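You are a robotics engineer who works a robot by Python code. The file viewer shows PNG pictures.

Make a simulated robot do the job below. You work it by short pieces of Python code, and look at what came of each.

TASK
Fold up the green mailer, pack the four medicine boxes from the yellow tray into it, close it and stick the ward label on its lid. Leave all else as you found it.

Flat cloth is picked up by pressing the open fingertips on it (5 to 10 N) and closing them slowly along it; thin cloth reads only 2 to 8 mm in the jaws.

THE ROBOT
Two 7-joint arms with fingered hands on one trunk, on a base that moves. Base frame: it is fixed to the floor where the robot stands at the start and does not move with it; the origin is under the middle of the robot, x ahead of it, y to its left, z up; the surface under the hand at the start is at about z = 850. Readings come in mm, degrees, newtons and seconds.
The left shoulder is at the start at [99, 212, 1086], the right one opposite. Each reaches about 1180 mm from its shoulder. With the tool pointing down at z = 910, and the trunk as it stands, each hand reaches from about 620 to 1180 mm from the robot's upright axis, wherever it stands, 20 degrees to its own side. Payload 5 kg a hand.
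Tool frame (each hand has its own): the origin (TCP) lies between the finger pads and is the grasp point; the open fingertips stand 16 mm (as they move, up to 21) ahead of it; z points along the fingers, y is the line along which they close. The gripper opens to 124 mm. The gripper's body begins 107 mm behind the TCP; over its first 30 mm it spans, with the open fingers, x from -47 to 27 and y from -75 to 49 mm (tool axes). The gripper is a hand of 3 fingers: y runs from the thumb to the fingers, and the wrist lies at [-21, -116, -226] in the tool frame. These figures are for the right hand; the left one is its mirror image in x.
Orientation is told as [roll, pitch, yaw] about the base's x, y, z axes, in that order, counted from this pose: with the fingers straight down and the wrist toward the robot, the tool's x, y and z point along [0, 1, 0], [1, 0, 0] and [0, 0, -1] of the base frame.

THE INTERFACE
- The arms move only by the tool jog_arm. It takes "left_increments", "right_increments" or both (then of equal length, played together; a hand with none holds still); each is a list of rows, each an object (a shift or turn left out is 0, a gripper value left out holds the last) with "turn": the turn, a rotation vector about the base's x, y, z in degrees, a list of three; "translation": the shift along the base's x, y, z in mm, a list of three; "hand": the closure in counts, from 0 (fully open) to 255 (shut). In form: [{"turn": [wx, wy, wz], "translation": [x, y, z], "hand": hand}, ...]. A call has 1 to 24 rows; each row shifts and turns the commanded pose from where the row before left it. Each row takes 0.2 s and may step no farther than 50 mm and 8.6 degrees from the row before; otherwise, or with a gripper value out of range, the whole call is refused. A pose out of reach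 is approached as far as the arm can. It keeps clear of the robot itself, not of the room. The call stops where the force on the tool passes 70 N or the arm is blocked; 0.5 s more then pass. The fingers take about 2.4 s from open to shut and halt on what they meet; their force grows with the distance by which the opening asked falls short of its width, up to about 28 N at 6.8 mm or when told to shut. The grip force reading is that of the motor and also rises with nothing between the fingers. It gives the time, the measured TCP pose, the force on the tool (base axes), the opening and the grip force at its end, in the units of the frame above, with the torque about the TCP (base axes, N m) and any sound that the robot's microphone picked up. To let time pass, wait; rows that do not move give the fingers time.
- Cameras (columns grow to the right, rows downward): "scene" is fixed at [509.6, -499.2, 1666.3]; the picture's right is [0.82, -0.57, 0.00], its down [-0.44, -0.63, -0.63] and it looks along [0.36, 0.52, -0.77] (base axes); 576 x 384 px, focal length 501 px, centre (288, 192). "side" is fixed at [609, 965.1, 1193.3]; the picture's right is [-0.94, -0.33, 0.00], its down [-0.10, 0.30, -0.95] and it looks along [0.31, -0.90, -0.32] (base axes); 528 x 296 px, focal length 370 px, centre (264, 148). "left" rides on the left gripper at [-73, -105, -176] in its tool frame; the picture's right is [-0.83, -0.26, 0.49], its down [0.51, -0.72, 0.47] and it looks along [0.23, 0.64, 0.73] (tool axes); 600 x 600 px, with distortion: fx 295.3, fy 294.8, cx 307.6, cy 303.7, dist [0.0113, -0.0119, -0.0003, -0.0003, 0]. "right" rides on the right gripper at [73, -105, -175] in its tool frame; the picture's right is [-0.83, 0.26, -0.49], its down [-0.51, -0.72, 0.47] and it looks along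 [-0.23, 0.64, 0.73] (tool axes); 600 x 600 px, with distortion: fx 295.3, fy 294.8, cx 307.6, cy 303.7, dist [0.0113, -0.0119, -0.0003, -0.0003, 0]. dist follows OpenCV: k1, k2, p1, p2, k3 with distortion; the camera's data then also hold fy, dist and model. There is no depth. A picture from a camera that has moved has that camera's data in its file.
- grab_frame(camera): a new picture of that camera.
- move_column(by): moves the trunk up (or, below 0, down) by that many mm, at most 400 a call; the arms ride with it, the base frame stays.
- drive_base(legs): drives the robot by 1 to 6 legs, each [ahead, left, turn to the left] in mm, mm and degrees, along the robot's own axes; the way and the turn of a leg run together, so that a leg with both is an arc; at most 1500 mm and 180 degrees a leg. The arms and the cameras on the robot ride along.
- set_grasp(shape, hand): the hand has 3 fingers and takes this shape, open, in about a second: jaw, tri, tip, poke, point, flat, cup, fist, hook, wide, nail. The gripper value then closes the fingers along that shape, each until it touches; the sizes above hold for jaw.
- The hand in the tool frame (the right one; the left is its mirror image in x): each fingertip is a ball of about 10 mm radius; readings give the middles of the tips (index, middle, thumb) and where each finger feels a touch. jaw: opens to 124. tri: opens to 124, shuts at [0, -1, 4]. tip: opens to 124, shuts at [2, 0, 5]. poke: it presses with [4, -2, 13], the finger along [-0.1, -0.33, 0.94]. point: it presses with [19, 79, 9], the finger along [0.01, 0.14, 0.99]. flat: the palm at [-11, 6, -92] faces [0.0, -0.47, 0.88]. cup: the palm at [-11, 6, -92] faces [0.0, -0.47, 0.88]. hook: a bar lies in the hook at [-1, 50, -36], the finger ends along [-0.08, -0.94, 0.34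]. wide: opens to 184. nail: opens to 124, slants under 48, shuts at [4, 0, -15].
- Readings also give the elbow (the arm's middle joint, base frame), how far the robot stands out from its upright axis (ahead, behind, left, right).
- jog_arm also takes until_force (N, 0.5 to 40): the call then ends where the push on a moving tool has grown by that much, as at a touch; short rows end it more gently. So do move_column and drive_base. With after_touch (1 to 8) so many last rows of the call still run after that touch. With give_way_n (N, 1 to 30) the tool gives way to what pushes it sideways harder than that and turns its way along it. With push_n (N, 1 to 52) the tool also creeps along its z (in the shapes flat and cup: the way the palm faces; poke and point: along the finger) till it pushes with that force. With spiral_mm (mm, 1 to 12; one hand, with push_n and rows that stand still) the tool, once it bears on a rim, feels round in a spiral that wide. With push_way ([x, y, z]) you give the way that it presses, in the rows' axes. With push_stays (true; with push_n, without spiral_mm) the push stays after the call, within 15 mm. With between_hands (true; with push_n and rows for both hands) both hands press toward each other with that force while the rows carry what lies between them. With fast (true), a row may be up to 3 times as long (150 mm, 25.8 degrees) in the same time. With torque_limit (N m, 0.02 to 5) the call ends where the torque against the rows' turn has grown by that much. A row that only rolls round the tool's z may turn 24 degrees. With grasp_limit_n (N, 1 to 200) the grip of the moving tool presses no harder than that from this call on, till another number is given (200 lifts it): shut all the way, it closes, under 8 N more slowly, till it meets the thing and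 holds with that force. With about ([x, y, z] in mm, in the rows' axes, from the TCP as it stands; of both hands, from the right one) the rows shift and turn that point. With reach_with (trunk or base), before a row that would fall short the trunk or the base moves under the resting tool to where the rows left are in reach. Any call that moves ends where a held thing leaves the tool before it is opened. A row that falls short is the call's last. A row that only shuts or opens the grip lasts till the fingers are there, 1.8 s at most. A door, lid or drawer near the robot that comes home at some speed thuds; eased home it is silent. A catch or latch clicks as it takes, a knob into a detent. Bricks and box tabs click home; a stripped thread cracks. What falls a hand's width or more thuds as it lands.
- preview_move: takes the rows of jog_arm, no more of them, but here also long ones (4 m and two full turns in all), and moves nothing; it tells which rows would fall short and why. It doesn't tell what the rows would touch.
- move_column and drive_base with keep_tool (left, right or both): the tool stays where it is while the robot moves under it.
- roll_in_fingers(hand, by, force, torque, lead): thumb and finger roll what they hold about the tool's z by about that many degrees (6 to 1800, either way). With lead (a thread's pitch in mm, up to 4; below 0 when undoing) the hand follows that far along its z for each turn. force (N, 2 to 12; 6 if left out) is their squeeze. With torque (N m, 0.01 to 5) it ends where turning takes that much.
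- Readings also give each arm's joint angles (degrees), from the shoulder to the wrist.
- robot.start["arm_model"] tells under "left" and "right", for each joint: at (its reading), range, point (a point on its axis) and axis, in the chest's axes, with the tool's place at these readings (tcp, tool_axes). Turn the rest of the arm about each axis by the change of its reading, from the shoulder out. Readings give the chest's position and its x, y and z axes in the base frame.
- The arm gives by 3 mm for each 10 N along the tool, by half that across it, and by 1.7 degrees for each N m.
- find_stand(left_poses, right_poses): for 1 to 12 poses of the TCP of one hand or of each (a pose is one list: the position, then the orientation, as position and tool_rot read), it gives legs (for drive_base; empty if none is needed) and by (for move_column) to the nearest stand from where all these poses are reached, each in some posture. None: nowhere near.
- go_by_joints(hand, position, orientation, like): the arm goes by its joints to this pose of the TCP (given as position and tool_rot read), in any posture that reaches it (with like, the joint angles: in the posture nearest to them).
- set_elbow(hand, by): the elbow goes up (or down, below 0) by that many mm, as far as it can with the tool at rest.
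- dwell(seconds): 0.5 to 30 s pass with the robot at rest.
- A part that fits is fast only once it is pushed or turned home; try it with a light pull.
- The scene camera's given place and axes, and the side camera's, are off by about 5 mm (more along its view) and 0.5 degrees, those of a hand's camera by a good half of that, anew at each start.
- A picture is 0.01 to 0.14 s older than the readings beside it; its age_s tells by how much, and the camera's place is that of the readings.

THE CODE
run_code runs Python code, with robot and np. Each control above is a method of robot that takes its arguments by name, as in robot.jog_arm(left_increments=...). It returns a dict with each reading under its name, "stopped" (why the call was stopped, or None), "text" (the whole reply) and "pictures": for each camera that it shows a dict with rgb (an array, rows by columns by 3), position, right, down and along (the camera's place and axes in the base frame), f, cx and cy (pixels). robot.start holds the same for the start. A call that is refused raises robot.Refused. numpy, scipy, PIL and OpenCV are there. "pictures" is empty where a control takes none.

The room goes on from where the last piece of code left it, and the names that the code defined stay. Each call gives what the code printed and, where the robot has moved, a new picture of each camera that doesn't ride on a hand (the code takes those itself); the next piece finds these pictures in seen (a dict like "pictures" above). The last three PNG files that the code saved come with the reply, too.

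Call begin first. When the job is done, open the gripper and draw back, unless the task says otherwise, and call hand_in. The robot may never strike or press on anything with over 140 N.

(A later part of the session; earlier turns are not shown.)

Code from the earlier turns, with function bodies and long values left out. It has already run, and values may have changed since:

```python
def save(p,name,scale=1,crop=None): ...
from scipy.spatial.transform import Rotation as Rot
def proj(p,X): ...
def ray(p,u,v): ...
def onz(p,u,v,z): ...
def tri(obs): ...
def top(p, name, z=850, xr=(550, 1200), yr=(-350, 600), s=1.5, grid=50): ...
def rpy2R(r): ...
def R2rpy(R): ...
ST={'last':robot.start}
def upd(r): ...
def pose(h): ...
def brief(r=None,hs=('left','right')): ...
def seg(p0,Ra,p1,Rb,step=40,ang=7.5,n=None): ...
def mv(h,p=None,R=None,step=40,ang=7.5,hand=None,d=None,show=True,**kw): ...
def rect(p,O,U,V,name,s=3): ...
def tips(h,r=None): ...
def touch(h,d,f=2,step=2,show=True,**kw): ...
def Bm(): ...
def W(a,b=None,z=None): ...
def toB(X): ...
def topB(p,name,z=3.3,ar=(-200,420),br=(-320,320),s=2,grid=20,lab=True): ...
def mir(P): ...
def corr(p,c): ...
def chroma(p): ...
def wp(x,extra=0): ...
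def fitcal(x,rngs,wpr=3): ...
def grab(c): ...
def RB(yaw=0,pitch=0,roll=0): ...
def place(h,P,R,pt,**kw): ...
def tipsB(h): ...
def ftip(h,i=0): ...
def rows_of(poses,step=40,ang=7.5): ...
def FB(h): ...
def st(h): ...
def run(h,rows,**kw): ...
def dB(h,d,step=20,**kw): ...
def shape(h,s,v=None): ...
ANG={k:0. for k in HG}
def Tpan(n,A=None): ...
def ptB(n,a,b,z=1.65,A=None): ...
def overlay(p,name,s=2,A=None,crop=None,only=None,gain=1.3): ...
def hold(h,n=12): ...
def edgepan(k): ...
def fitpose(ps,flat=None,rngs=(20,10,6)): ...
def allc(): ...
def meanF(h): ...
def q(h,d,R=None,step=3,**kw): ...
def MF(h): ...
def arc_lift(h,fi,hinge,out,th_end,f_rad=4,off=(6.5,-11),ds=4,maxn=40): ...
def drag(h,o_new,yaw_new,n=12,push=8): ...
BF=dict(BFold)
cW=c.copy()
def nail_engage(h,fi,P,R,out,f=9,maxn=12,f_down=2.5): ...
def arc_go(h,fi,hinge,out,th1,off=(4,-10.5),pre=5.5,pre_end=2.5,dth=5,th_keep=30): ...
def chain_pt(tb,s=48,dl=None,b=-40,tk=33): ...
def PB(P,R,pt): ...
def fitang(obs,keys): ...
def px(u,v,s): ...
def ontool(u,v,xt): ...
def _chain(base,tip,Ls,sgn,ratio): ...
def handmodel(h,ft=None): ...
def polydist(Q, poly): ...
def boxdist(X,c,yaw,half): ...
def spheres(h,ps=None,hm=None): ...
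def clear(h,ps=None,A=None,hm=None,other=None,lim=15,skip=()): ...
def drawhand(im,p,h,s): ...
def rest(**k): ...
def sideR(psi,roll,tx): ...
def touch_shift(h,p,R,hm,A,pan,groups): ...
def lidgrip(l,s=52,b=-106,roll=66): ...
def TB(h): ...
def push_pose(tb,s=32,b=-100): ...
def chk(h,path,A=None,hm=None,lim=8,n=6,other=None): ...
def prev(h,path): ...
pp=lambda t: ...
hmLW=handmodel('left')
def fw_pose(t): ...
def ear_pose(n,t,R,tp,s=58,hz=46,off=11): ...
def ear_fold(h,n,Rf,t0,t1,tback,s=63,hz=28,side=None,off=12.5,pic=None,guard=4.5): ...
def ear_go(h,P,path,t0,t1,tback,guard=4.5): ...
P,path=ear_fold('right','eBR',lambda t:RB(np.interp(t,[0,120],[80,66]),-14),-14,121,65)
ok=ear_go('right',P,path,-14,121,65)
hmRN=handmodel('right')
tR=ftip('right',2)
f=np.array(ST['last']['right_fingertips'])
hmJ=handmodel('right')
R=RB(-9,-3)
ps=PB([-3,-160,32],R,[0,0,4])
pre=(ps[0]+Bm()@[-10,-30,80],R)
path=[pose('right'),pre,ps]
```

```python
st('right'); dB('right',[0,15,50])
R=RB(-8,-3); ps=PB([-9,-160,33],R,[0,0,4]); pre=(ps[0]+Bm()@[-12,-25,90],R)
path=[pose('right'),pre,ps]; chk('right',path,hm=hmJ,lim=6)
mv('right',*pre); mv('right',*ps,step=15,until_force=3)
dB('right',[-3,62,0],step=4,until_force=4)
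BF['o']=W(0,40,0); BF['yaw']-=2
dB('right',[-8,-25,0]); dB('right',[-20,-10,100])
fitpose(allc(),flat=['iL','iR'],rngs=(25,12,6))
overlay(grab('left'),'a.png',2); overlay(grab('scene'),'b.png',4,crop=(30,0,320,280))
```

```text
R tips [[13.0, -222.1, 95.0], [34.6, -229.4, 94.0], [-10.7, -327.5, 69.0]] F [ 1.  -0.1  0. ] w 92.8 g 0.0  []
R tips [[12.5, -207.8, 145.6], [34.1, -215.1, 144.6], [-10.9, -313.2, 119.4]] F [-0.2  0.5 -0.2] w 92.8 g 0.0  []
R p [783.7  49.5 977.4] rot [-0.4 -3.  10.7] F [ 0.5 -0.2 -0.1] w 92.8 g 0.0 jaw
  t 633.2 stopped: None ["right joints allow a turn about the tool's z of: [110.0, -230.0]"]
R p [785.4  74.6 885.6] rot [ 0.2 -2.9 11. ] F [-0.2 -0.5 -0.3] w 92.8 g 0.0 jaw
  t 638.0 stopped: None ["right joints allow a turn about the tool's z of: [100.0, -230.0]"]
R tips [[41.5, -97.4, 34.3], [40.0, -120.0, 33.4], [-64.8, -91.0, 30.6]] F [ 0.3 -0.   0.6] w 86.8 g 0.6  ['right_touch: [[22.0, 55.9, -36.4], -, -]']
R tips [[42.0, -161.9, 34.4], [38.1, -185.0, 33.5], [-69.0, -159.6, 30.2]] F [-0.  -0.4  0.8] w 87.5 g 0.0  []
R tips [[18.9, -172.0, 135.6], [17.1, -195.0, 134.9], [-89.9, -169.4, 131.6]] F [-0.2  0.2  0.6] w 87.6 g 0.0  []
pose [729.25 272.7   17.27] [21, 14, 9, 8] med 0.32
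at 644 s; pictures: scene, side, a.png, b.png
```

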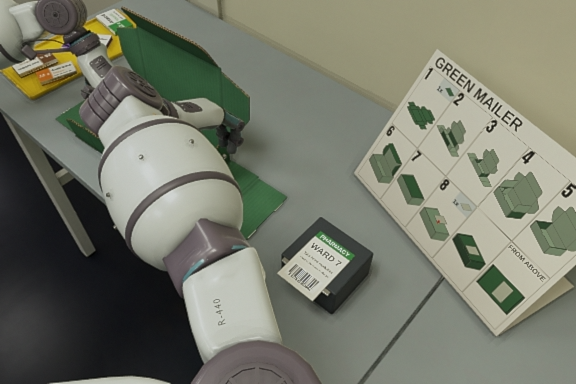

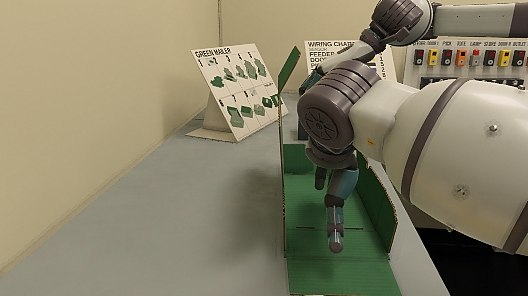

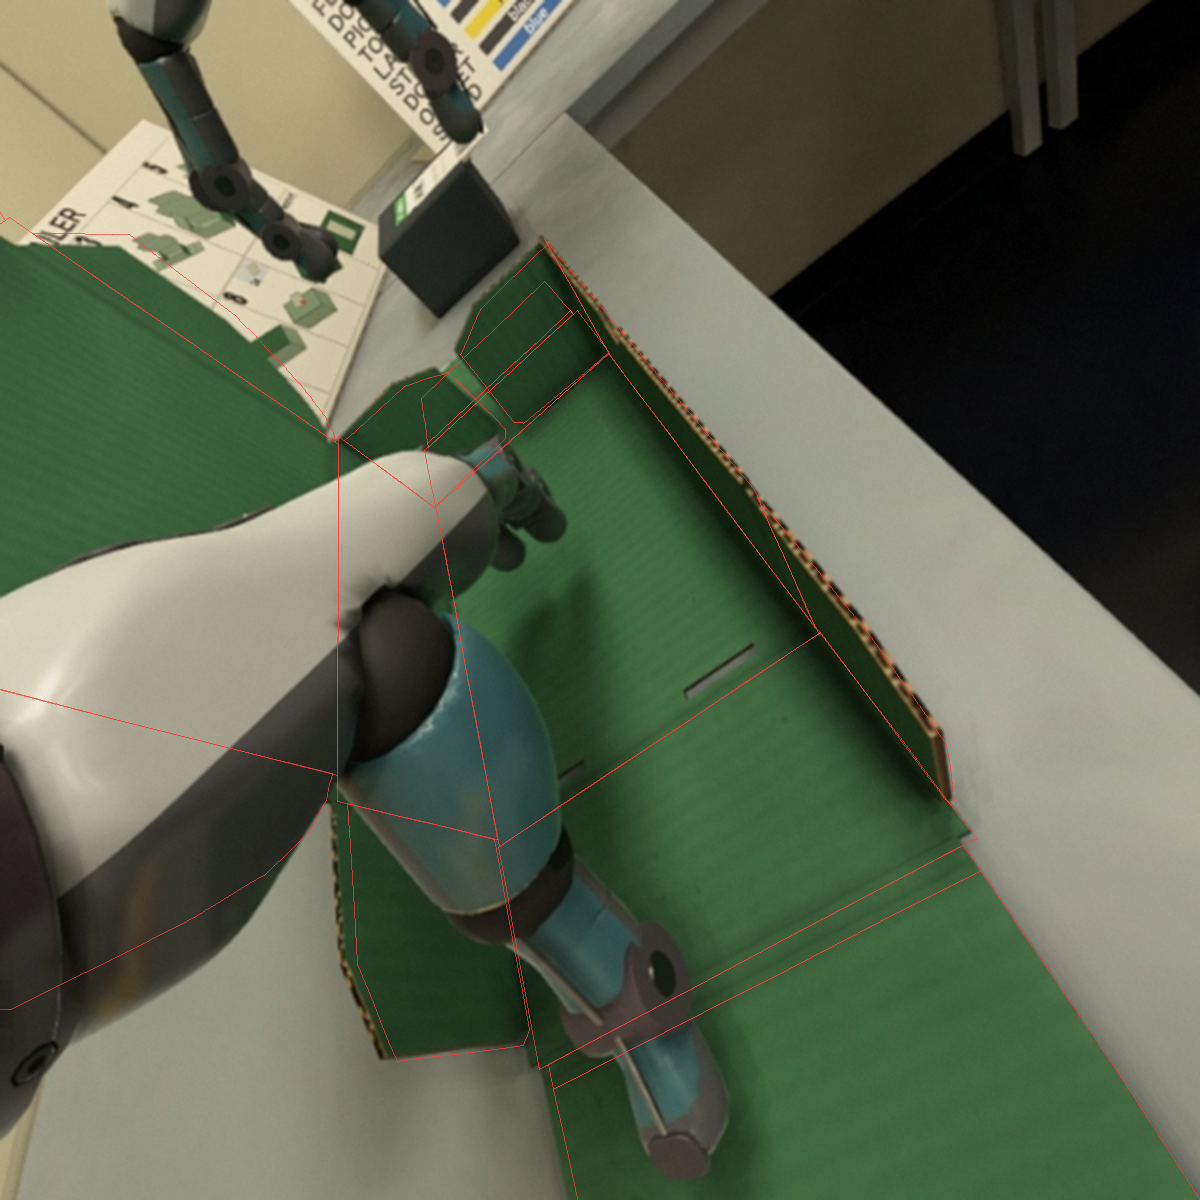

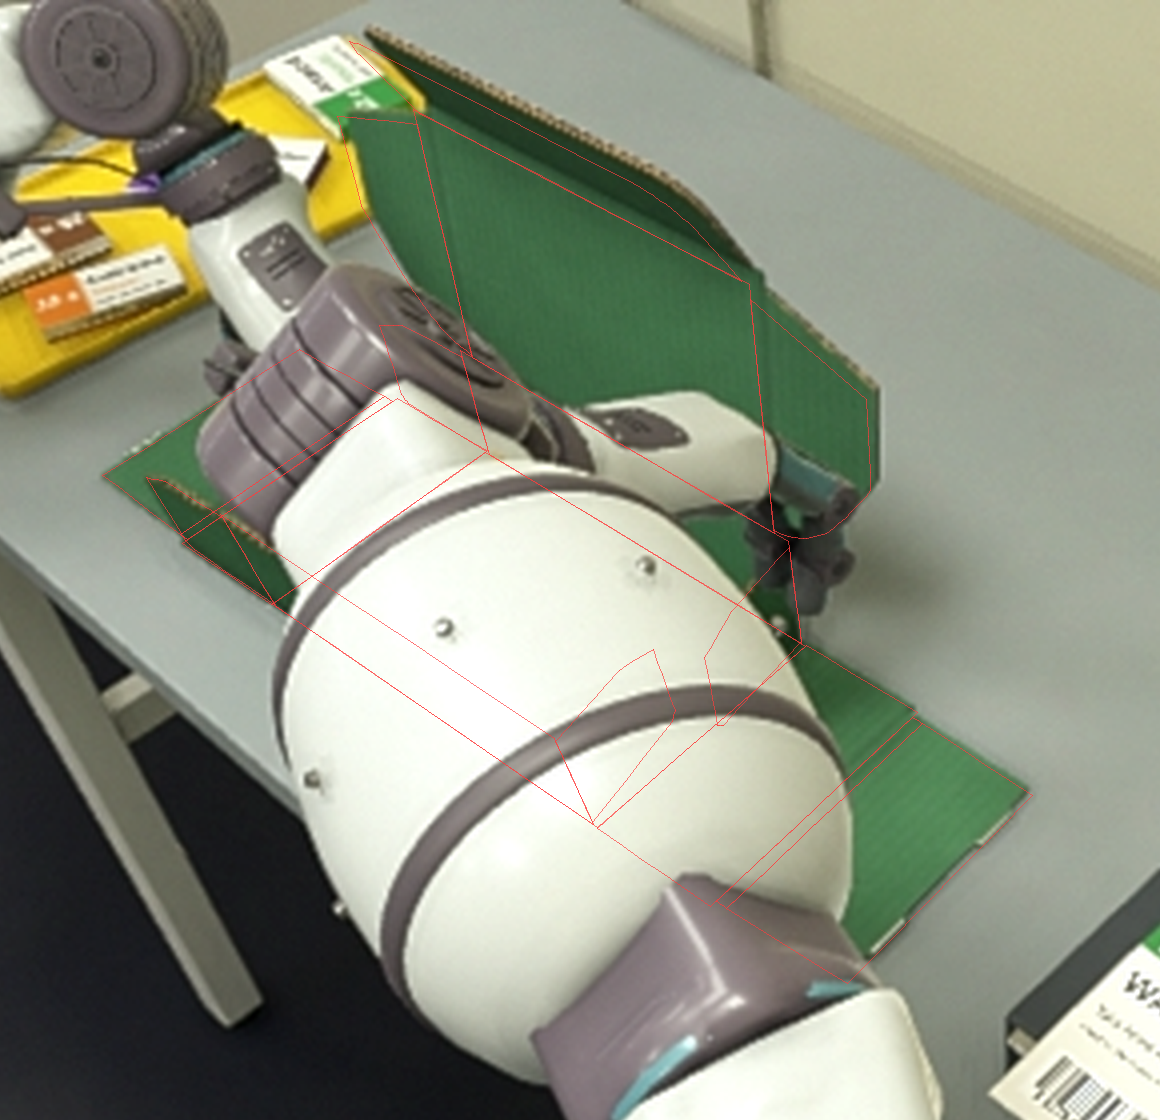

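```python
ANG['lid']=-4; ANG['back']=89.5; ANG['eFR']=95
hp=PB([4,115,14],RB(-90,-0.3,5),cW); print({k:v for k,v in clear('left',hp,None,hmLW,lim=15).items() if k[1] not in('table','oL','sL','iL','base')})
mv('left',hp[0]+[0,0,25],hp[1],step=15,show=False); mv('left',hp[0]+[0,0,10],hp[1],show=False)
dB('left',[0,0,-18],step=1.5,until_force=4); hold('left',25)
shape('right','nail',151); hmRN=handmodel('right'); tR=ftip('right',2)
R=RB(88,-7); ps=PB([0,-304,21],R,tR); pre=(ps[0]+[0,0,90],R)
path=[pose('right'),pre,ps]; chk('right',path,hm=hmRN,lim=8)
if prev('right',path):
    mv('right',*pre); mv('right',*ps,step=15)
    fitpose(allc(),flat=['iL','iR'],rngs=(8,5))
    nail_engage('right',2,[0,-303],RB(88,-7),[0,-1,0],f=5)
overlay(grab('right'),'a.png',2)
```

```text
{}
L tips [[-10.4, 11.6, 12.7], [13.8, 10.6, 12.6], [-1.5, 216.5, 13.3]] F [-0.6 -0.3  1.3] w 184.2 g 0.0 STOP stopped in row 11 (left hand): the force on the tool changed by as muc ['left_touch: [-, -, [-0.3, -104.2, -10.1]]']
L tips [[-7.1, 12.4, 12.0], [15.4, 11.3, 13.9], [0.7, 216.6, 11.0]] F [-2.2  3.  25.8] w 184.1 g 0.1  ['left_touch: [[-8.8, 101.3, -10.0], [9.0, 106.8, -8.6], [-0.3, -103.8, -11.8]]']
every row is in reach
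R p [811.3  19.9 949.6] rot [ -0.5  -7.4 105.3] F [-0.7  0.2 -0.3] w 50.6 g 0.0 nail
  t 656.3 stopped: None ["right joints allow a turn about the tool's z of: [210.0, -120.0]"]
R p [812.5  18.8 860.5] rot [  0.3  -6.7 105.4] F [-0.3  0.6 -0.2] w 50.6 g 0.1 nail
  t 658.0 stopped: None ["right joints allow a turn about the tool's z of: [210.0, -120.0]"]
pose [729.21 271.85  17.35] [21, 14, 5, 15] med 0.19
R tips [[0.2, -234.5, 17.1], [14.8, -277.3, 56.3], [-1.1, -303.8, 11.5]] F [-0.3 -0.2  2.2] w 50.6 g 0.2 STOP stopped in row 15 (right hand): the force on the tool changed by as mu ['left_touch: [-, [10.1, 106.1, -7.9], [-0.9, -103.9, -12.3]]', 'right_touch: [-, -, [0.1, -33.7, -3.3]]']
[  -1.9 -302.    11.2] [-0.1 -1.1  3. ] [None, None, [-0.6, -32.9, -2.7]]
[  -2.7 -297.7   10.1] [-0.  -1.2  3.2] [None, None, [-0.6, -32.7, -3.1]]
[  -1.2 -295.3   10. ] [-0.  -1.4  3.6] [None, None, [-1.9, -30.8, -2.7]]
[  -2.  -293.4   11.3] [-0.5 -5.3  5.4] [None, None, [1.2, -31.0, -3.7]]
at 667 s; pictures: scene, side, a.png
```

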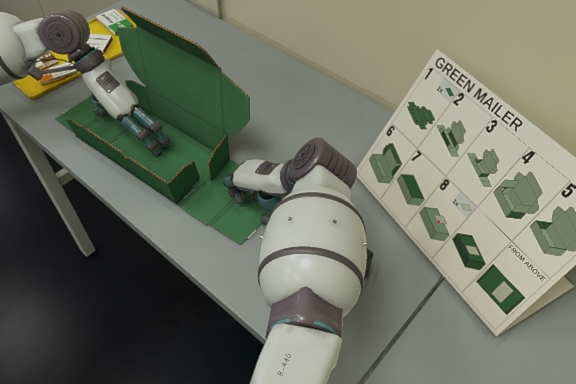

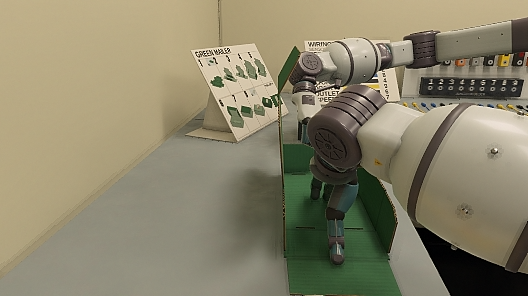

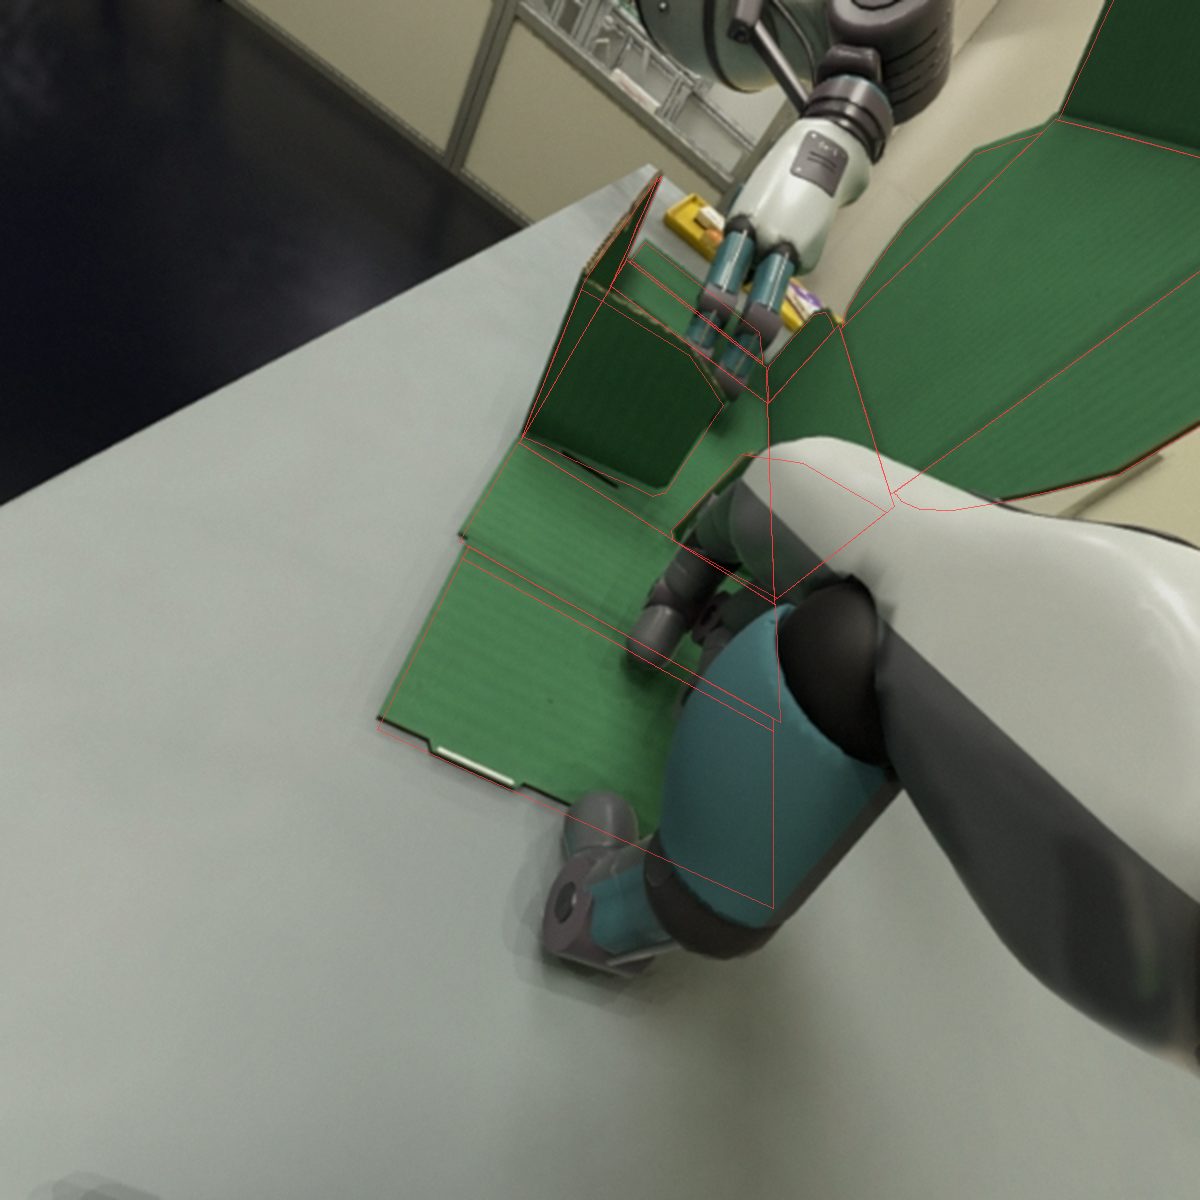

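```python
def arc_lift(h,fi,hinge,out,th_end,f_rad=4,off=(5,-11),ds=4,maxn=40,lim=1.5,g=0.45,ff=0):
    out=np.array(out,float); up=np.array([0,0,1.])
    for i in range(maxn):
        c=toB(tips(h))[fi]; n=c-out*off[0]+up*off[1]-np.array(hinge,float)
        th=np.arctan2(n@up,n@out); rr=np.hypot(n@up,n@out); er=out*np.cos(th)+up*np.sin(th); et=-out*np.sin(th)+up*np.cos(th)
        F=MF(h); fr=F@er; ft=F@et
        print(f'th {np.degrees(th):.1f} r {rr:.1f} fr {fr:.1f} ft {ft:.1f}',ST['last'].get(h+'_touch'))
        if np.degrees(th)>=th_end: return True
        if i>1 and fr<0.6 and abs(ft)<0.4 and not ST['last'].get(h+'_touch'): print('lost'); return False
        dr=np.clip((fr-f_rad)*g,-lim,lim)-ds*ds/2/rr-ff
        q(h,et*ds+er*dr,step=4)
q('right',[0,1,0])
ok=arc_lift('right',2,[0,-127.5,1.65],[0,-1,0],8,f_rad=5.5,ds=5)
if ok: ok=arc_lift('right',2,[0,-127.5,1.65],[0,-1,0],25,f_rad=4,ds=8,lim=2.5,ff=0.5)
overlay(grab('right'),'a.png',2,A=rest(oR=15,sR=10,iR=10))
```

```text
th -1.2 r 162.0 fr 7.2 ft 5.8 [None, None, [1.1, -31.5, -3.6]]
th 0.2 r 161.6 fr 5.6 ft 0.2 [None, None, [-0.3, -31.4, -3.8]]
th 1.7 r 161.8 fr 5.9 ft -0.3 [None, None, [-1.4, -30.3, -4.0]]
th 3.1 r 160.7 fr 5.8 ft -0.1 [None, None, [-2.8, -30.9, -3.0]]
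th 5.1 r 160.7 fr 5.5 ft -0.2 [None, None, [-2.2, -31.0, -2.2]]
th 7.4 r 159.9 fr 4.7 ft -0.3 [None, None, [-1.9, -30.0, -3.2]]
th 9.2 r 161.7 fr 3.9 ft -0.3 [None, None, [-3.3, -30.1, -2.8]]
th 9.2 r 161.7 fr 3.9 ft -0.3 [None, None, [-3.3, -30.1, -2.8]]
th 12.0 r 162.0 fr 4.3 ft -0.6 [None, None, [-3.1, -30.2, -2.9]]
th 15.3 r 160.1 fr 3.9 ft -0.2 [None, None, [-2.3, -30.0, -2.6]]
th 17.7 r 159.9 fr 3.2 ft -0.2 [None, None, [-1.5, -29.9, -3.0]]
th 20.7 r 158.1 fr 4.4 ft -0.3 [None, None, [-2.8, -29.8, -2.8]]
th 23.6 r 156.3 fr -0.0 ft -0.0 None
lost
at 682 s; pictures: scene, side, a.png
```

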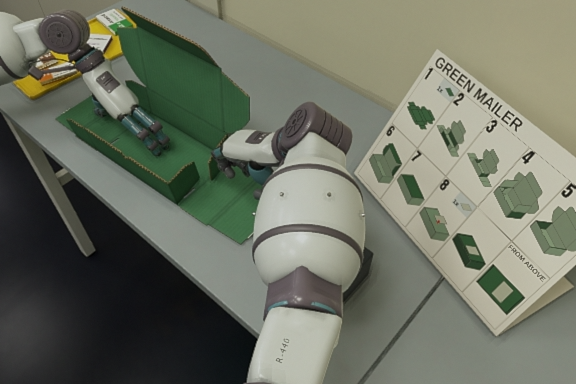

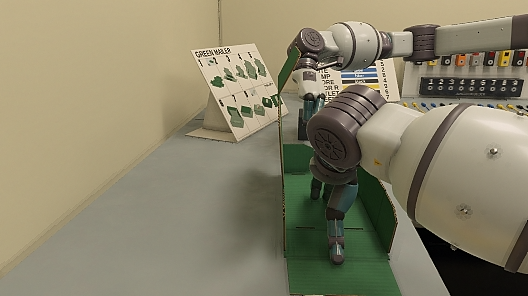

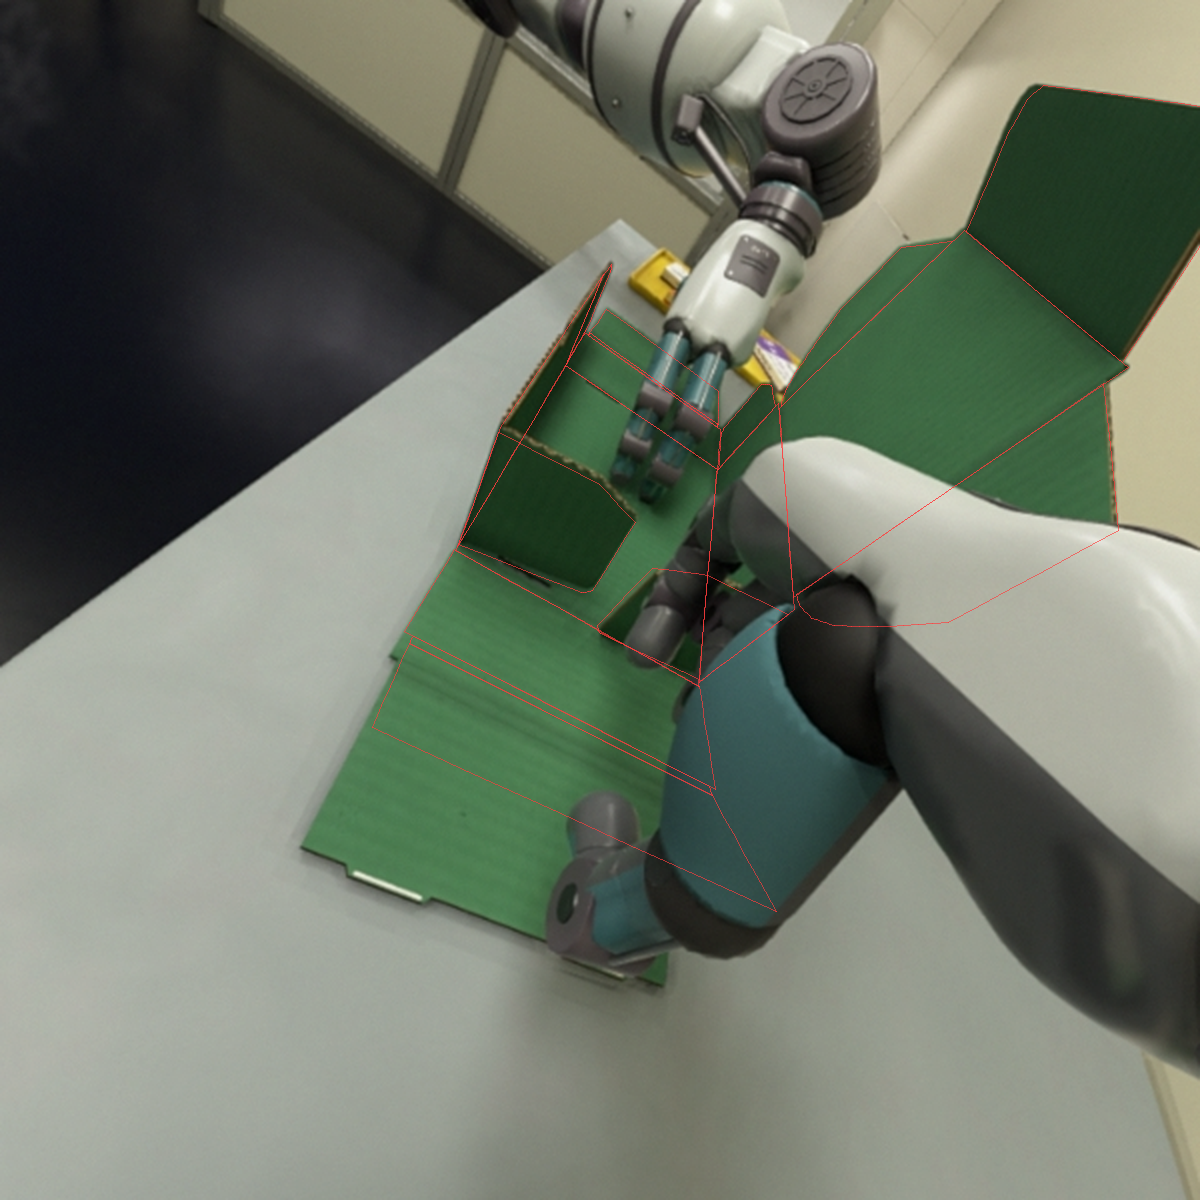

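```python
Rp=grab('right'); S=grab('scene')
dB('right',[0,-45,0])
Rq=grab('right')
overlay(Rq,'a.png',3,crop=(100,200,420,520)); overlay(grab('scene'),'b.png',6,crop=(150,130,320,280))
for p_,u,v in [(Rp,303,848),(Rp,390,657)]:
    print([np.round(toB(onz(p_,*px(u,v,2),850+z))) for z in (2,6,12)])
```

```text
R tips [[-0.2, -251.1, 82.8], [14.2, -294.4, 121.5], [-1.8, -320.6, 75.9]] F [0.1 0.5 0.3] w 50.6 g 0.0  ['left_touch: [-, [10.7, 107.0, -8.1], [-1.0, -102.9, -12.4]]']
[array([ -72., -286.,    2.]), array([ -72., -287.,    6.]), array([ -73., -289.,   12.])]
[array([ -80., -204.,    2.]), array([ -80., -207.,    6.]), array([ -80., -211.,   12.])]
at 683 s; pictures: scene, side, a.png, b.png
```

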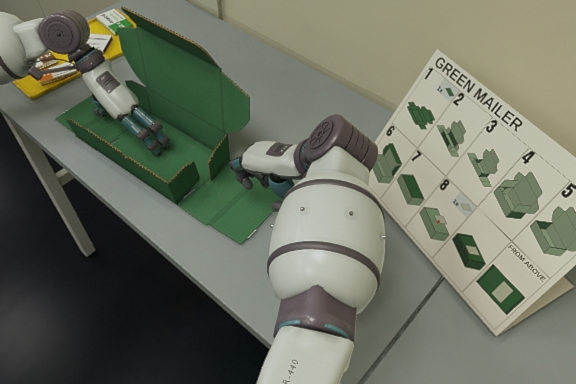

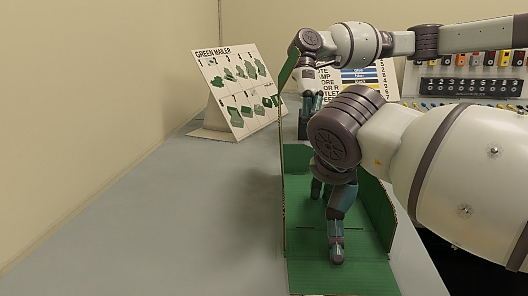

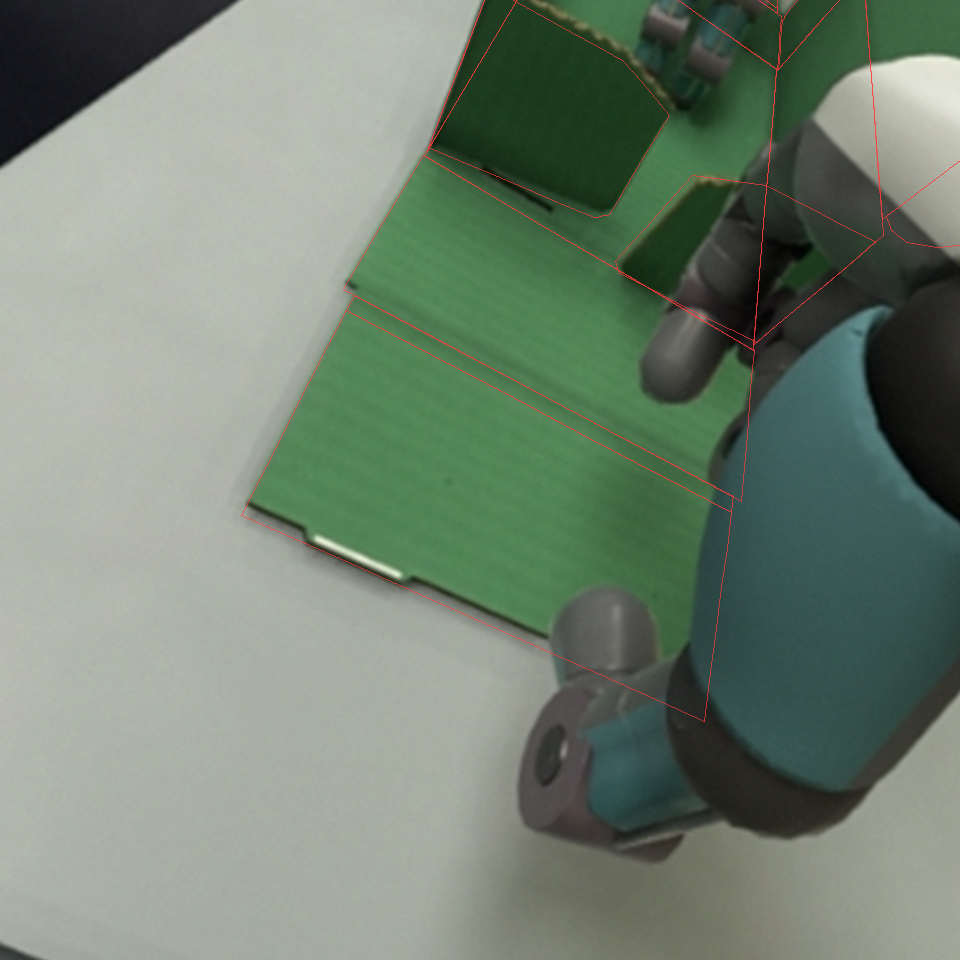

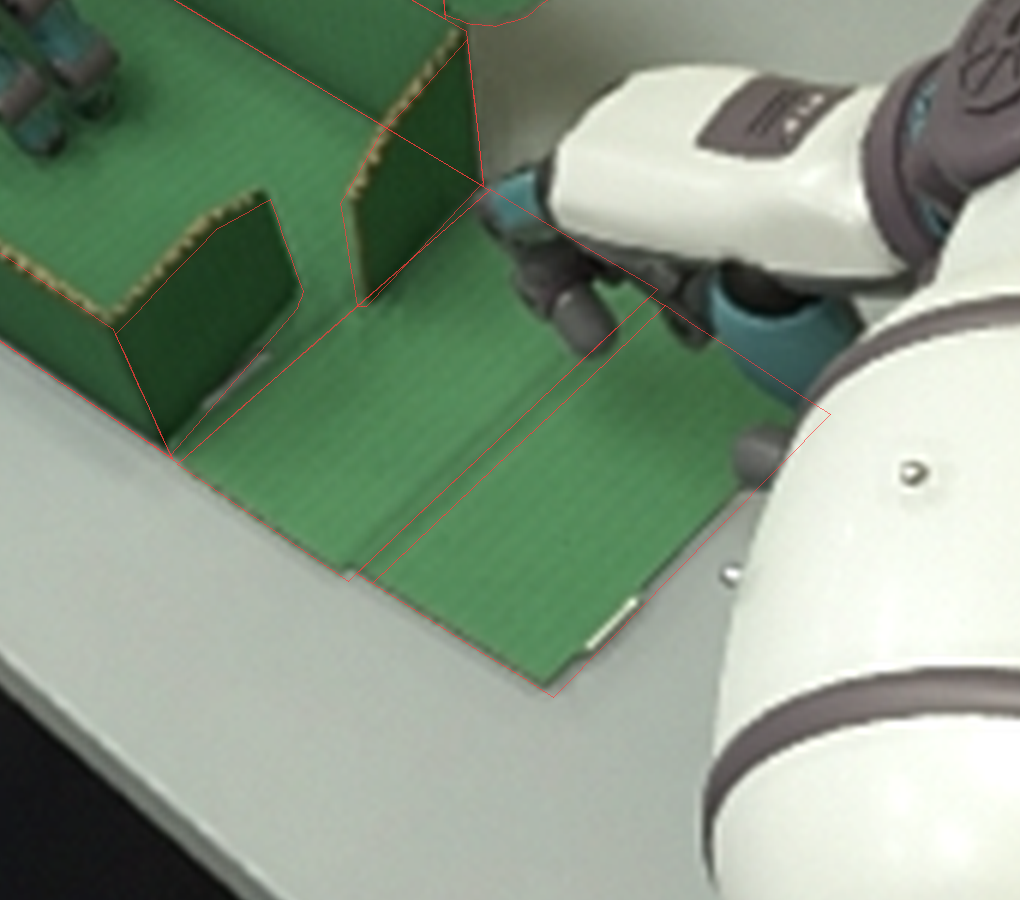

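```python
def side_lift(h,sd,yaw,c1=42,k=0.6,f=4.5,a0=0):
    sb=1 if sd=='L' else -1; tp=ftip(h,2)
    nail_engage(h,2,[a0,sb*303],RB(yaw,-7),[0,sb,0],f=f)
    p0,R0_=pose(h); nt=p0+R0_@(tp+[0,5,11])
    def E(t): return ptB('i'+sd,a0,sb*288,1.65,rest(**{'o'+sd:t,'s'+sd:k*t,'i'+sd:k*t}))
    ps=[]
    for t in np.linspace(0,c1,22):
        R=Rot.from_rotvec(Bm()[:,0]*sb*0.33*t*(1+2*k),degrees=True).as_matrix()@R0_
        ps.append((nt+Bm()@(E(t)-E(0))+[0,0,1.5*(t>0)]-R@(tp+[0,5,11]),R))
    print(clear(h,ps[-1],rest(**{'o'+sd:c1,'s'+sd:k*c1,'i'+sd:k*c1}),lim=8))
    run(h,rows_of(ps)+[{}]*3); st(h); print(np.round(MF(h),1))
side_lift('right','R',88)
overlay(grab('right'),'a.png',2,A=rest(oR=42,sR=25,iR=25)); overlay(grab('scene'),'b.png',4,crop=(30,0,320,280),A=rest(oR=42,sR=25,iR=25))
```

```text
R tips [[2.6, -234.1, 17.6], [17.1, -277.0, 56.7], [1.0, -303.7, 11.4]] F [0.7 0.4 1.7] w 50.7 g 0.1 STOP stopped in row 14 (right hand): the force on the tool changed by as mu ['left_touch: [-, [10.0, 106.8, -7.5], [-1.2, -102.9, -12.4]]', 'right_touch: [-, -, [-0.3, -32.7, -2.6]]']
[  -1.6 -300.7   11.1] [ 0.2 -0.5  2.5] [None, None, [-2.1, -30.7, -1.9]]
[  -1.1 -296.5   10.8] [-0.6 -1.1  3.2] [None, None, [-1.5, -32.3, -2.9]]
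[ 2.000e-01 -2.939e+02  1.090e+01] [ 0.7 -0.6  1.5] [None, None, [-0.1, -33.4, -2.9]]
[  -1.1 -294.5   10.9] [ 0.6 -4.9  3.9] [None, None, [-2.1, -30.5, -2.7]]
{('th3', 'iR'): -1.0}
R tips [[2.6, -118.7, 116.8], [16.9, -135.5, 172.4], [0.7, -181.8, 146.2]] F [-0.1 -1.7  1.1] w 50.8 g 0.0  ['left_touch: [-, [9.6, 106.3, -7.8], [-1.0, -102.2, -11.4]]', 'right_touch: [-, -, [-0.9, -30.1, -2.8]]']
[-0.4 -1.7  1.5]
at 697 s; pictures: scene, side, a.png, b.png
```

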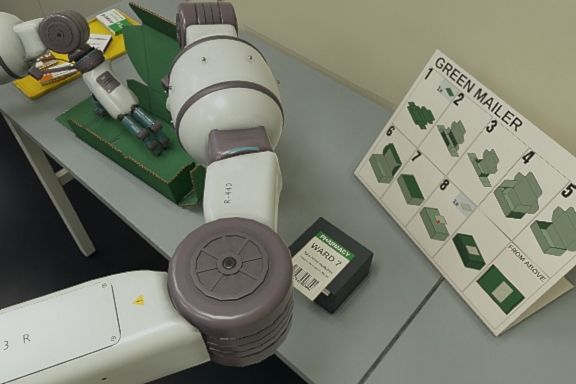

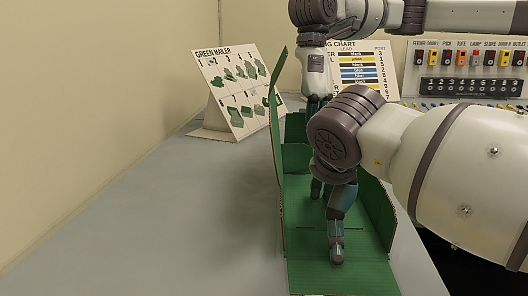

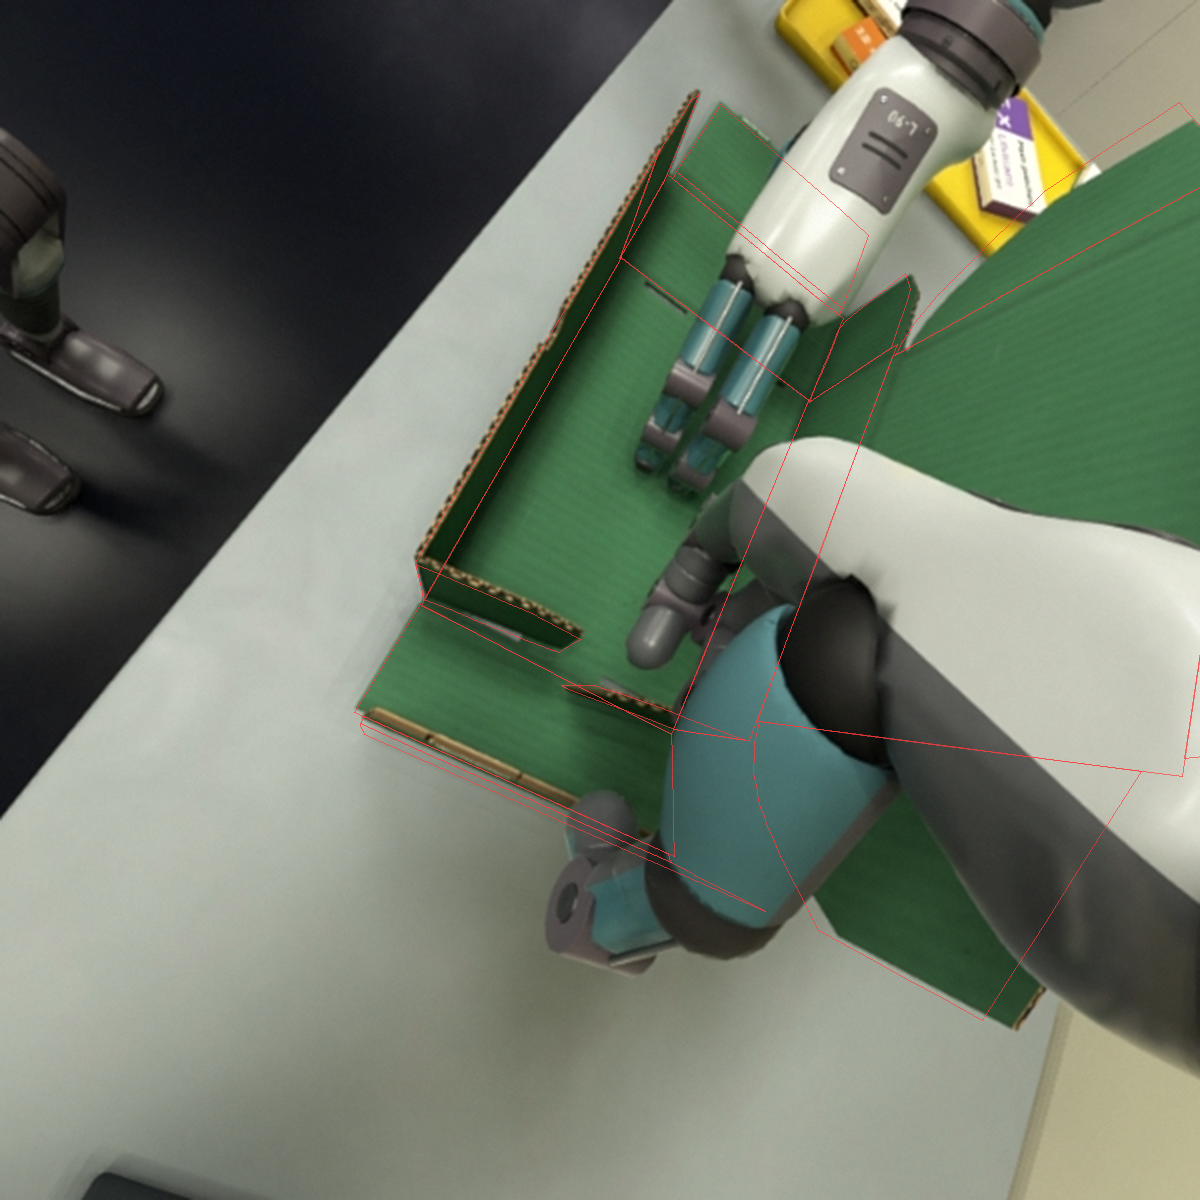

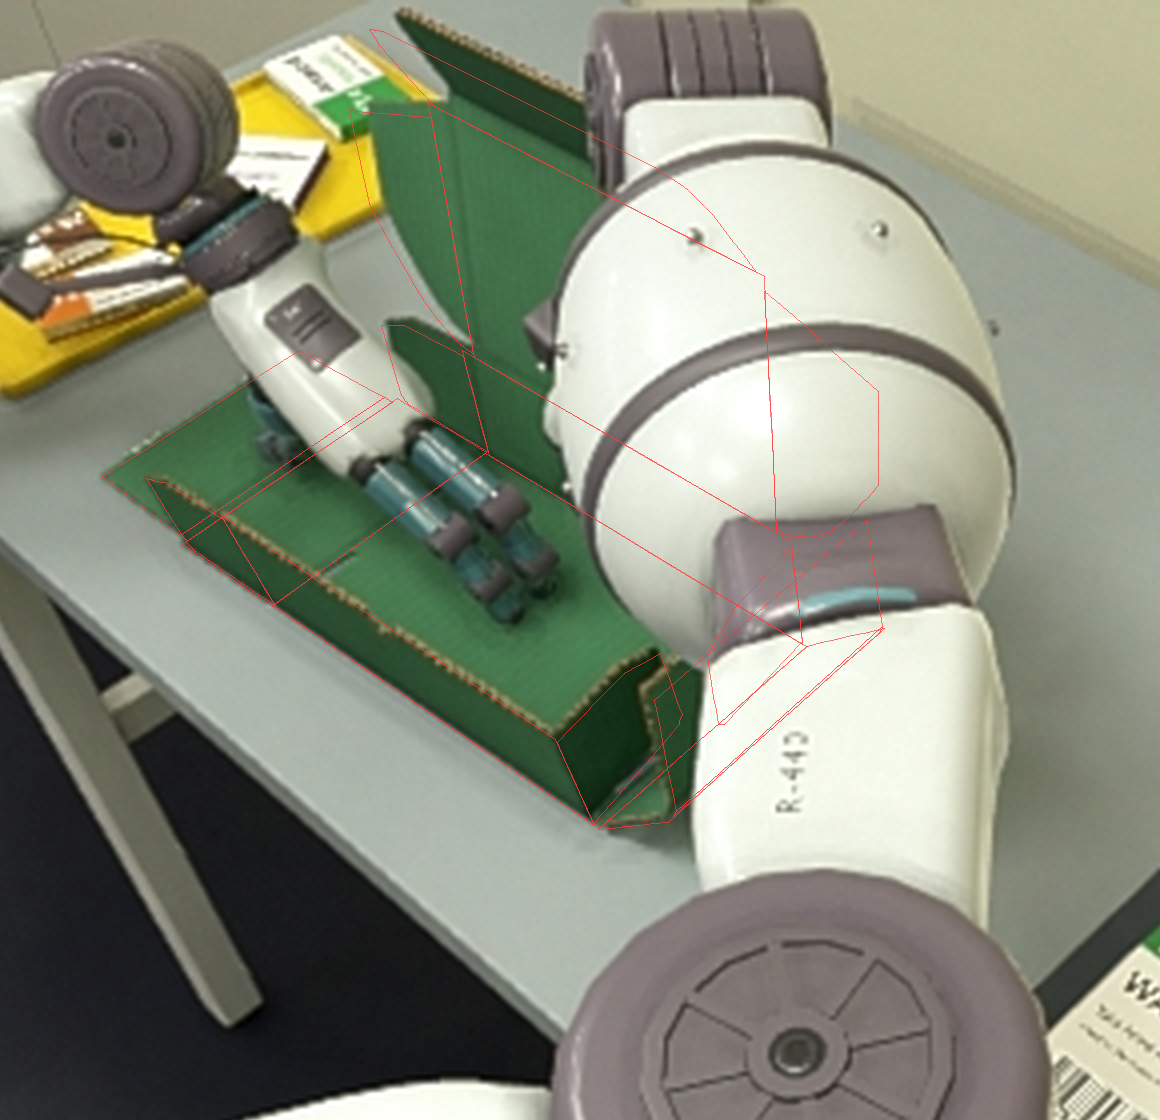

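```python
mv('right',pose('right')[0]+Bm()@[0,-75,-25],RB(88,5),step=8,ang=3); st('right')
dB('right',[0,-30,30]); 
mv('right',W([-90,-290,170]),RB(40,0)); 
A=rest(oR=20,sR=8,iR=8)
Rp=grab('right'); S=grab('scene'); Lp=grab('left')
overlay(Rp,'a.png',2,A=A); overlay(S,'b.png',4,crop=(30,0,320,280),A=A); overlay(Lp,'c.png',2,A=A)
```

```text
R p [801.3  52.4 943.7] rot [  0.    5.  105.5] F [-0.2 -0.2 -0.1] w 50.8 g 0.0 nail
  t 699.3 stopped: None ["right joints allow a turn about the tool's z of: [220.0, -130.0]"]
R tips [[1.8, -196.1, 103.1], [16.6, -230.2, 150.0], [-1.3, -265.8, 112.1]] F [-0.3 -0.1 -0.1] w 50.8 g 0.0  ['left_touch: [-, [9.8, 106.9, -8.2], [-0.1, -101.3, -11.4]]']
R tips [[1.3, -226.1, 133.3], [16.1, -260.4, 180.0], [-1.9, -295.7, 141.9]] F [ 0.7 -0.3  0. ] w 50.8 g 0.1  ['left_touch: [-, [9.7, 106.9, -7.8], [-0.6, -103.3, -12.2]]']
R p [ 731.1  -30.5 1021.9] rot [ 0.3 -0.1 57.5] F [ 0.2 -0.8 -0.1] w 50.8 g 0.1 nail
  t 702.3 stopped: None ["right joints allow a turn about the tool's z of: [170.0, -180.0]"]
at 702 s; pictures: scene, side, a.png, b.png, c.png
```

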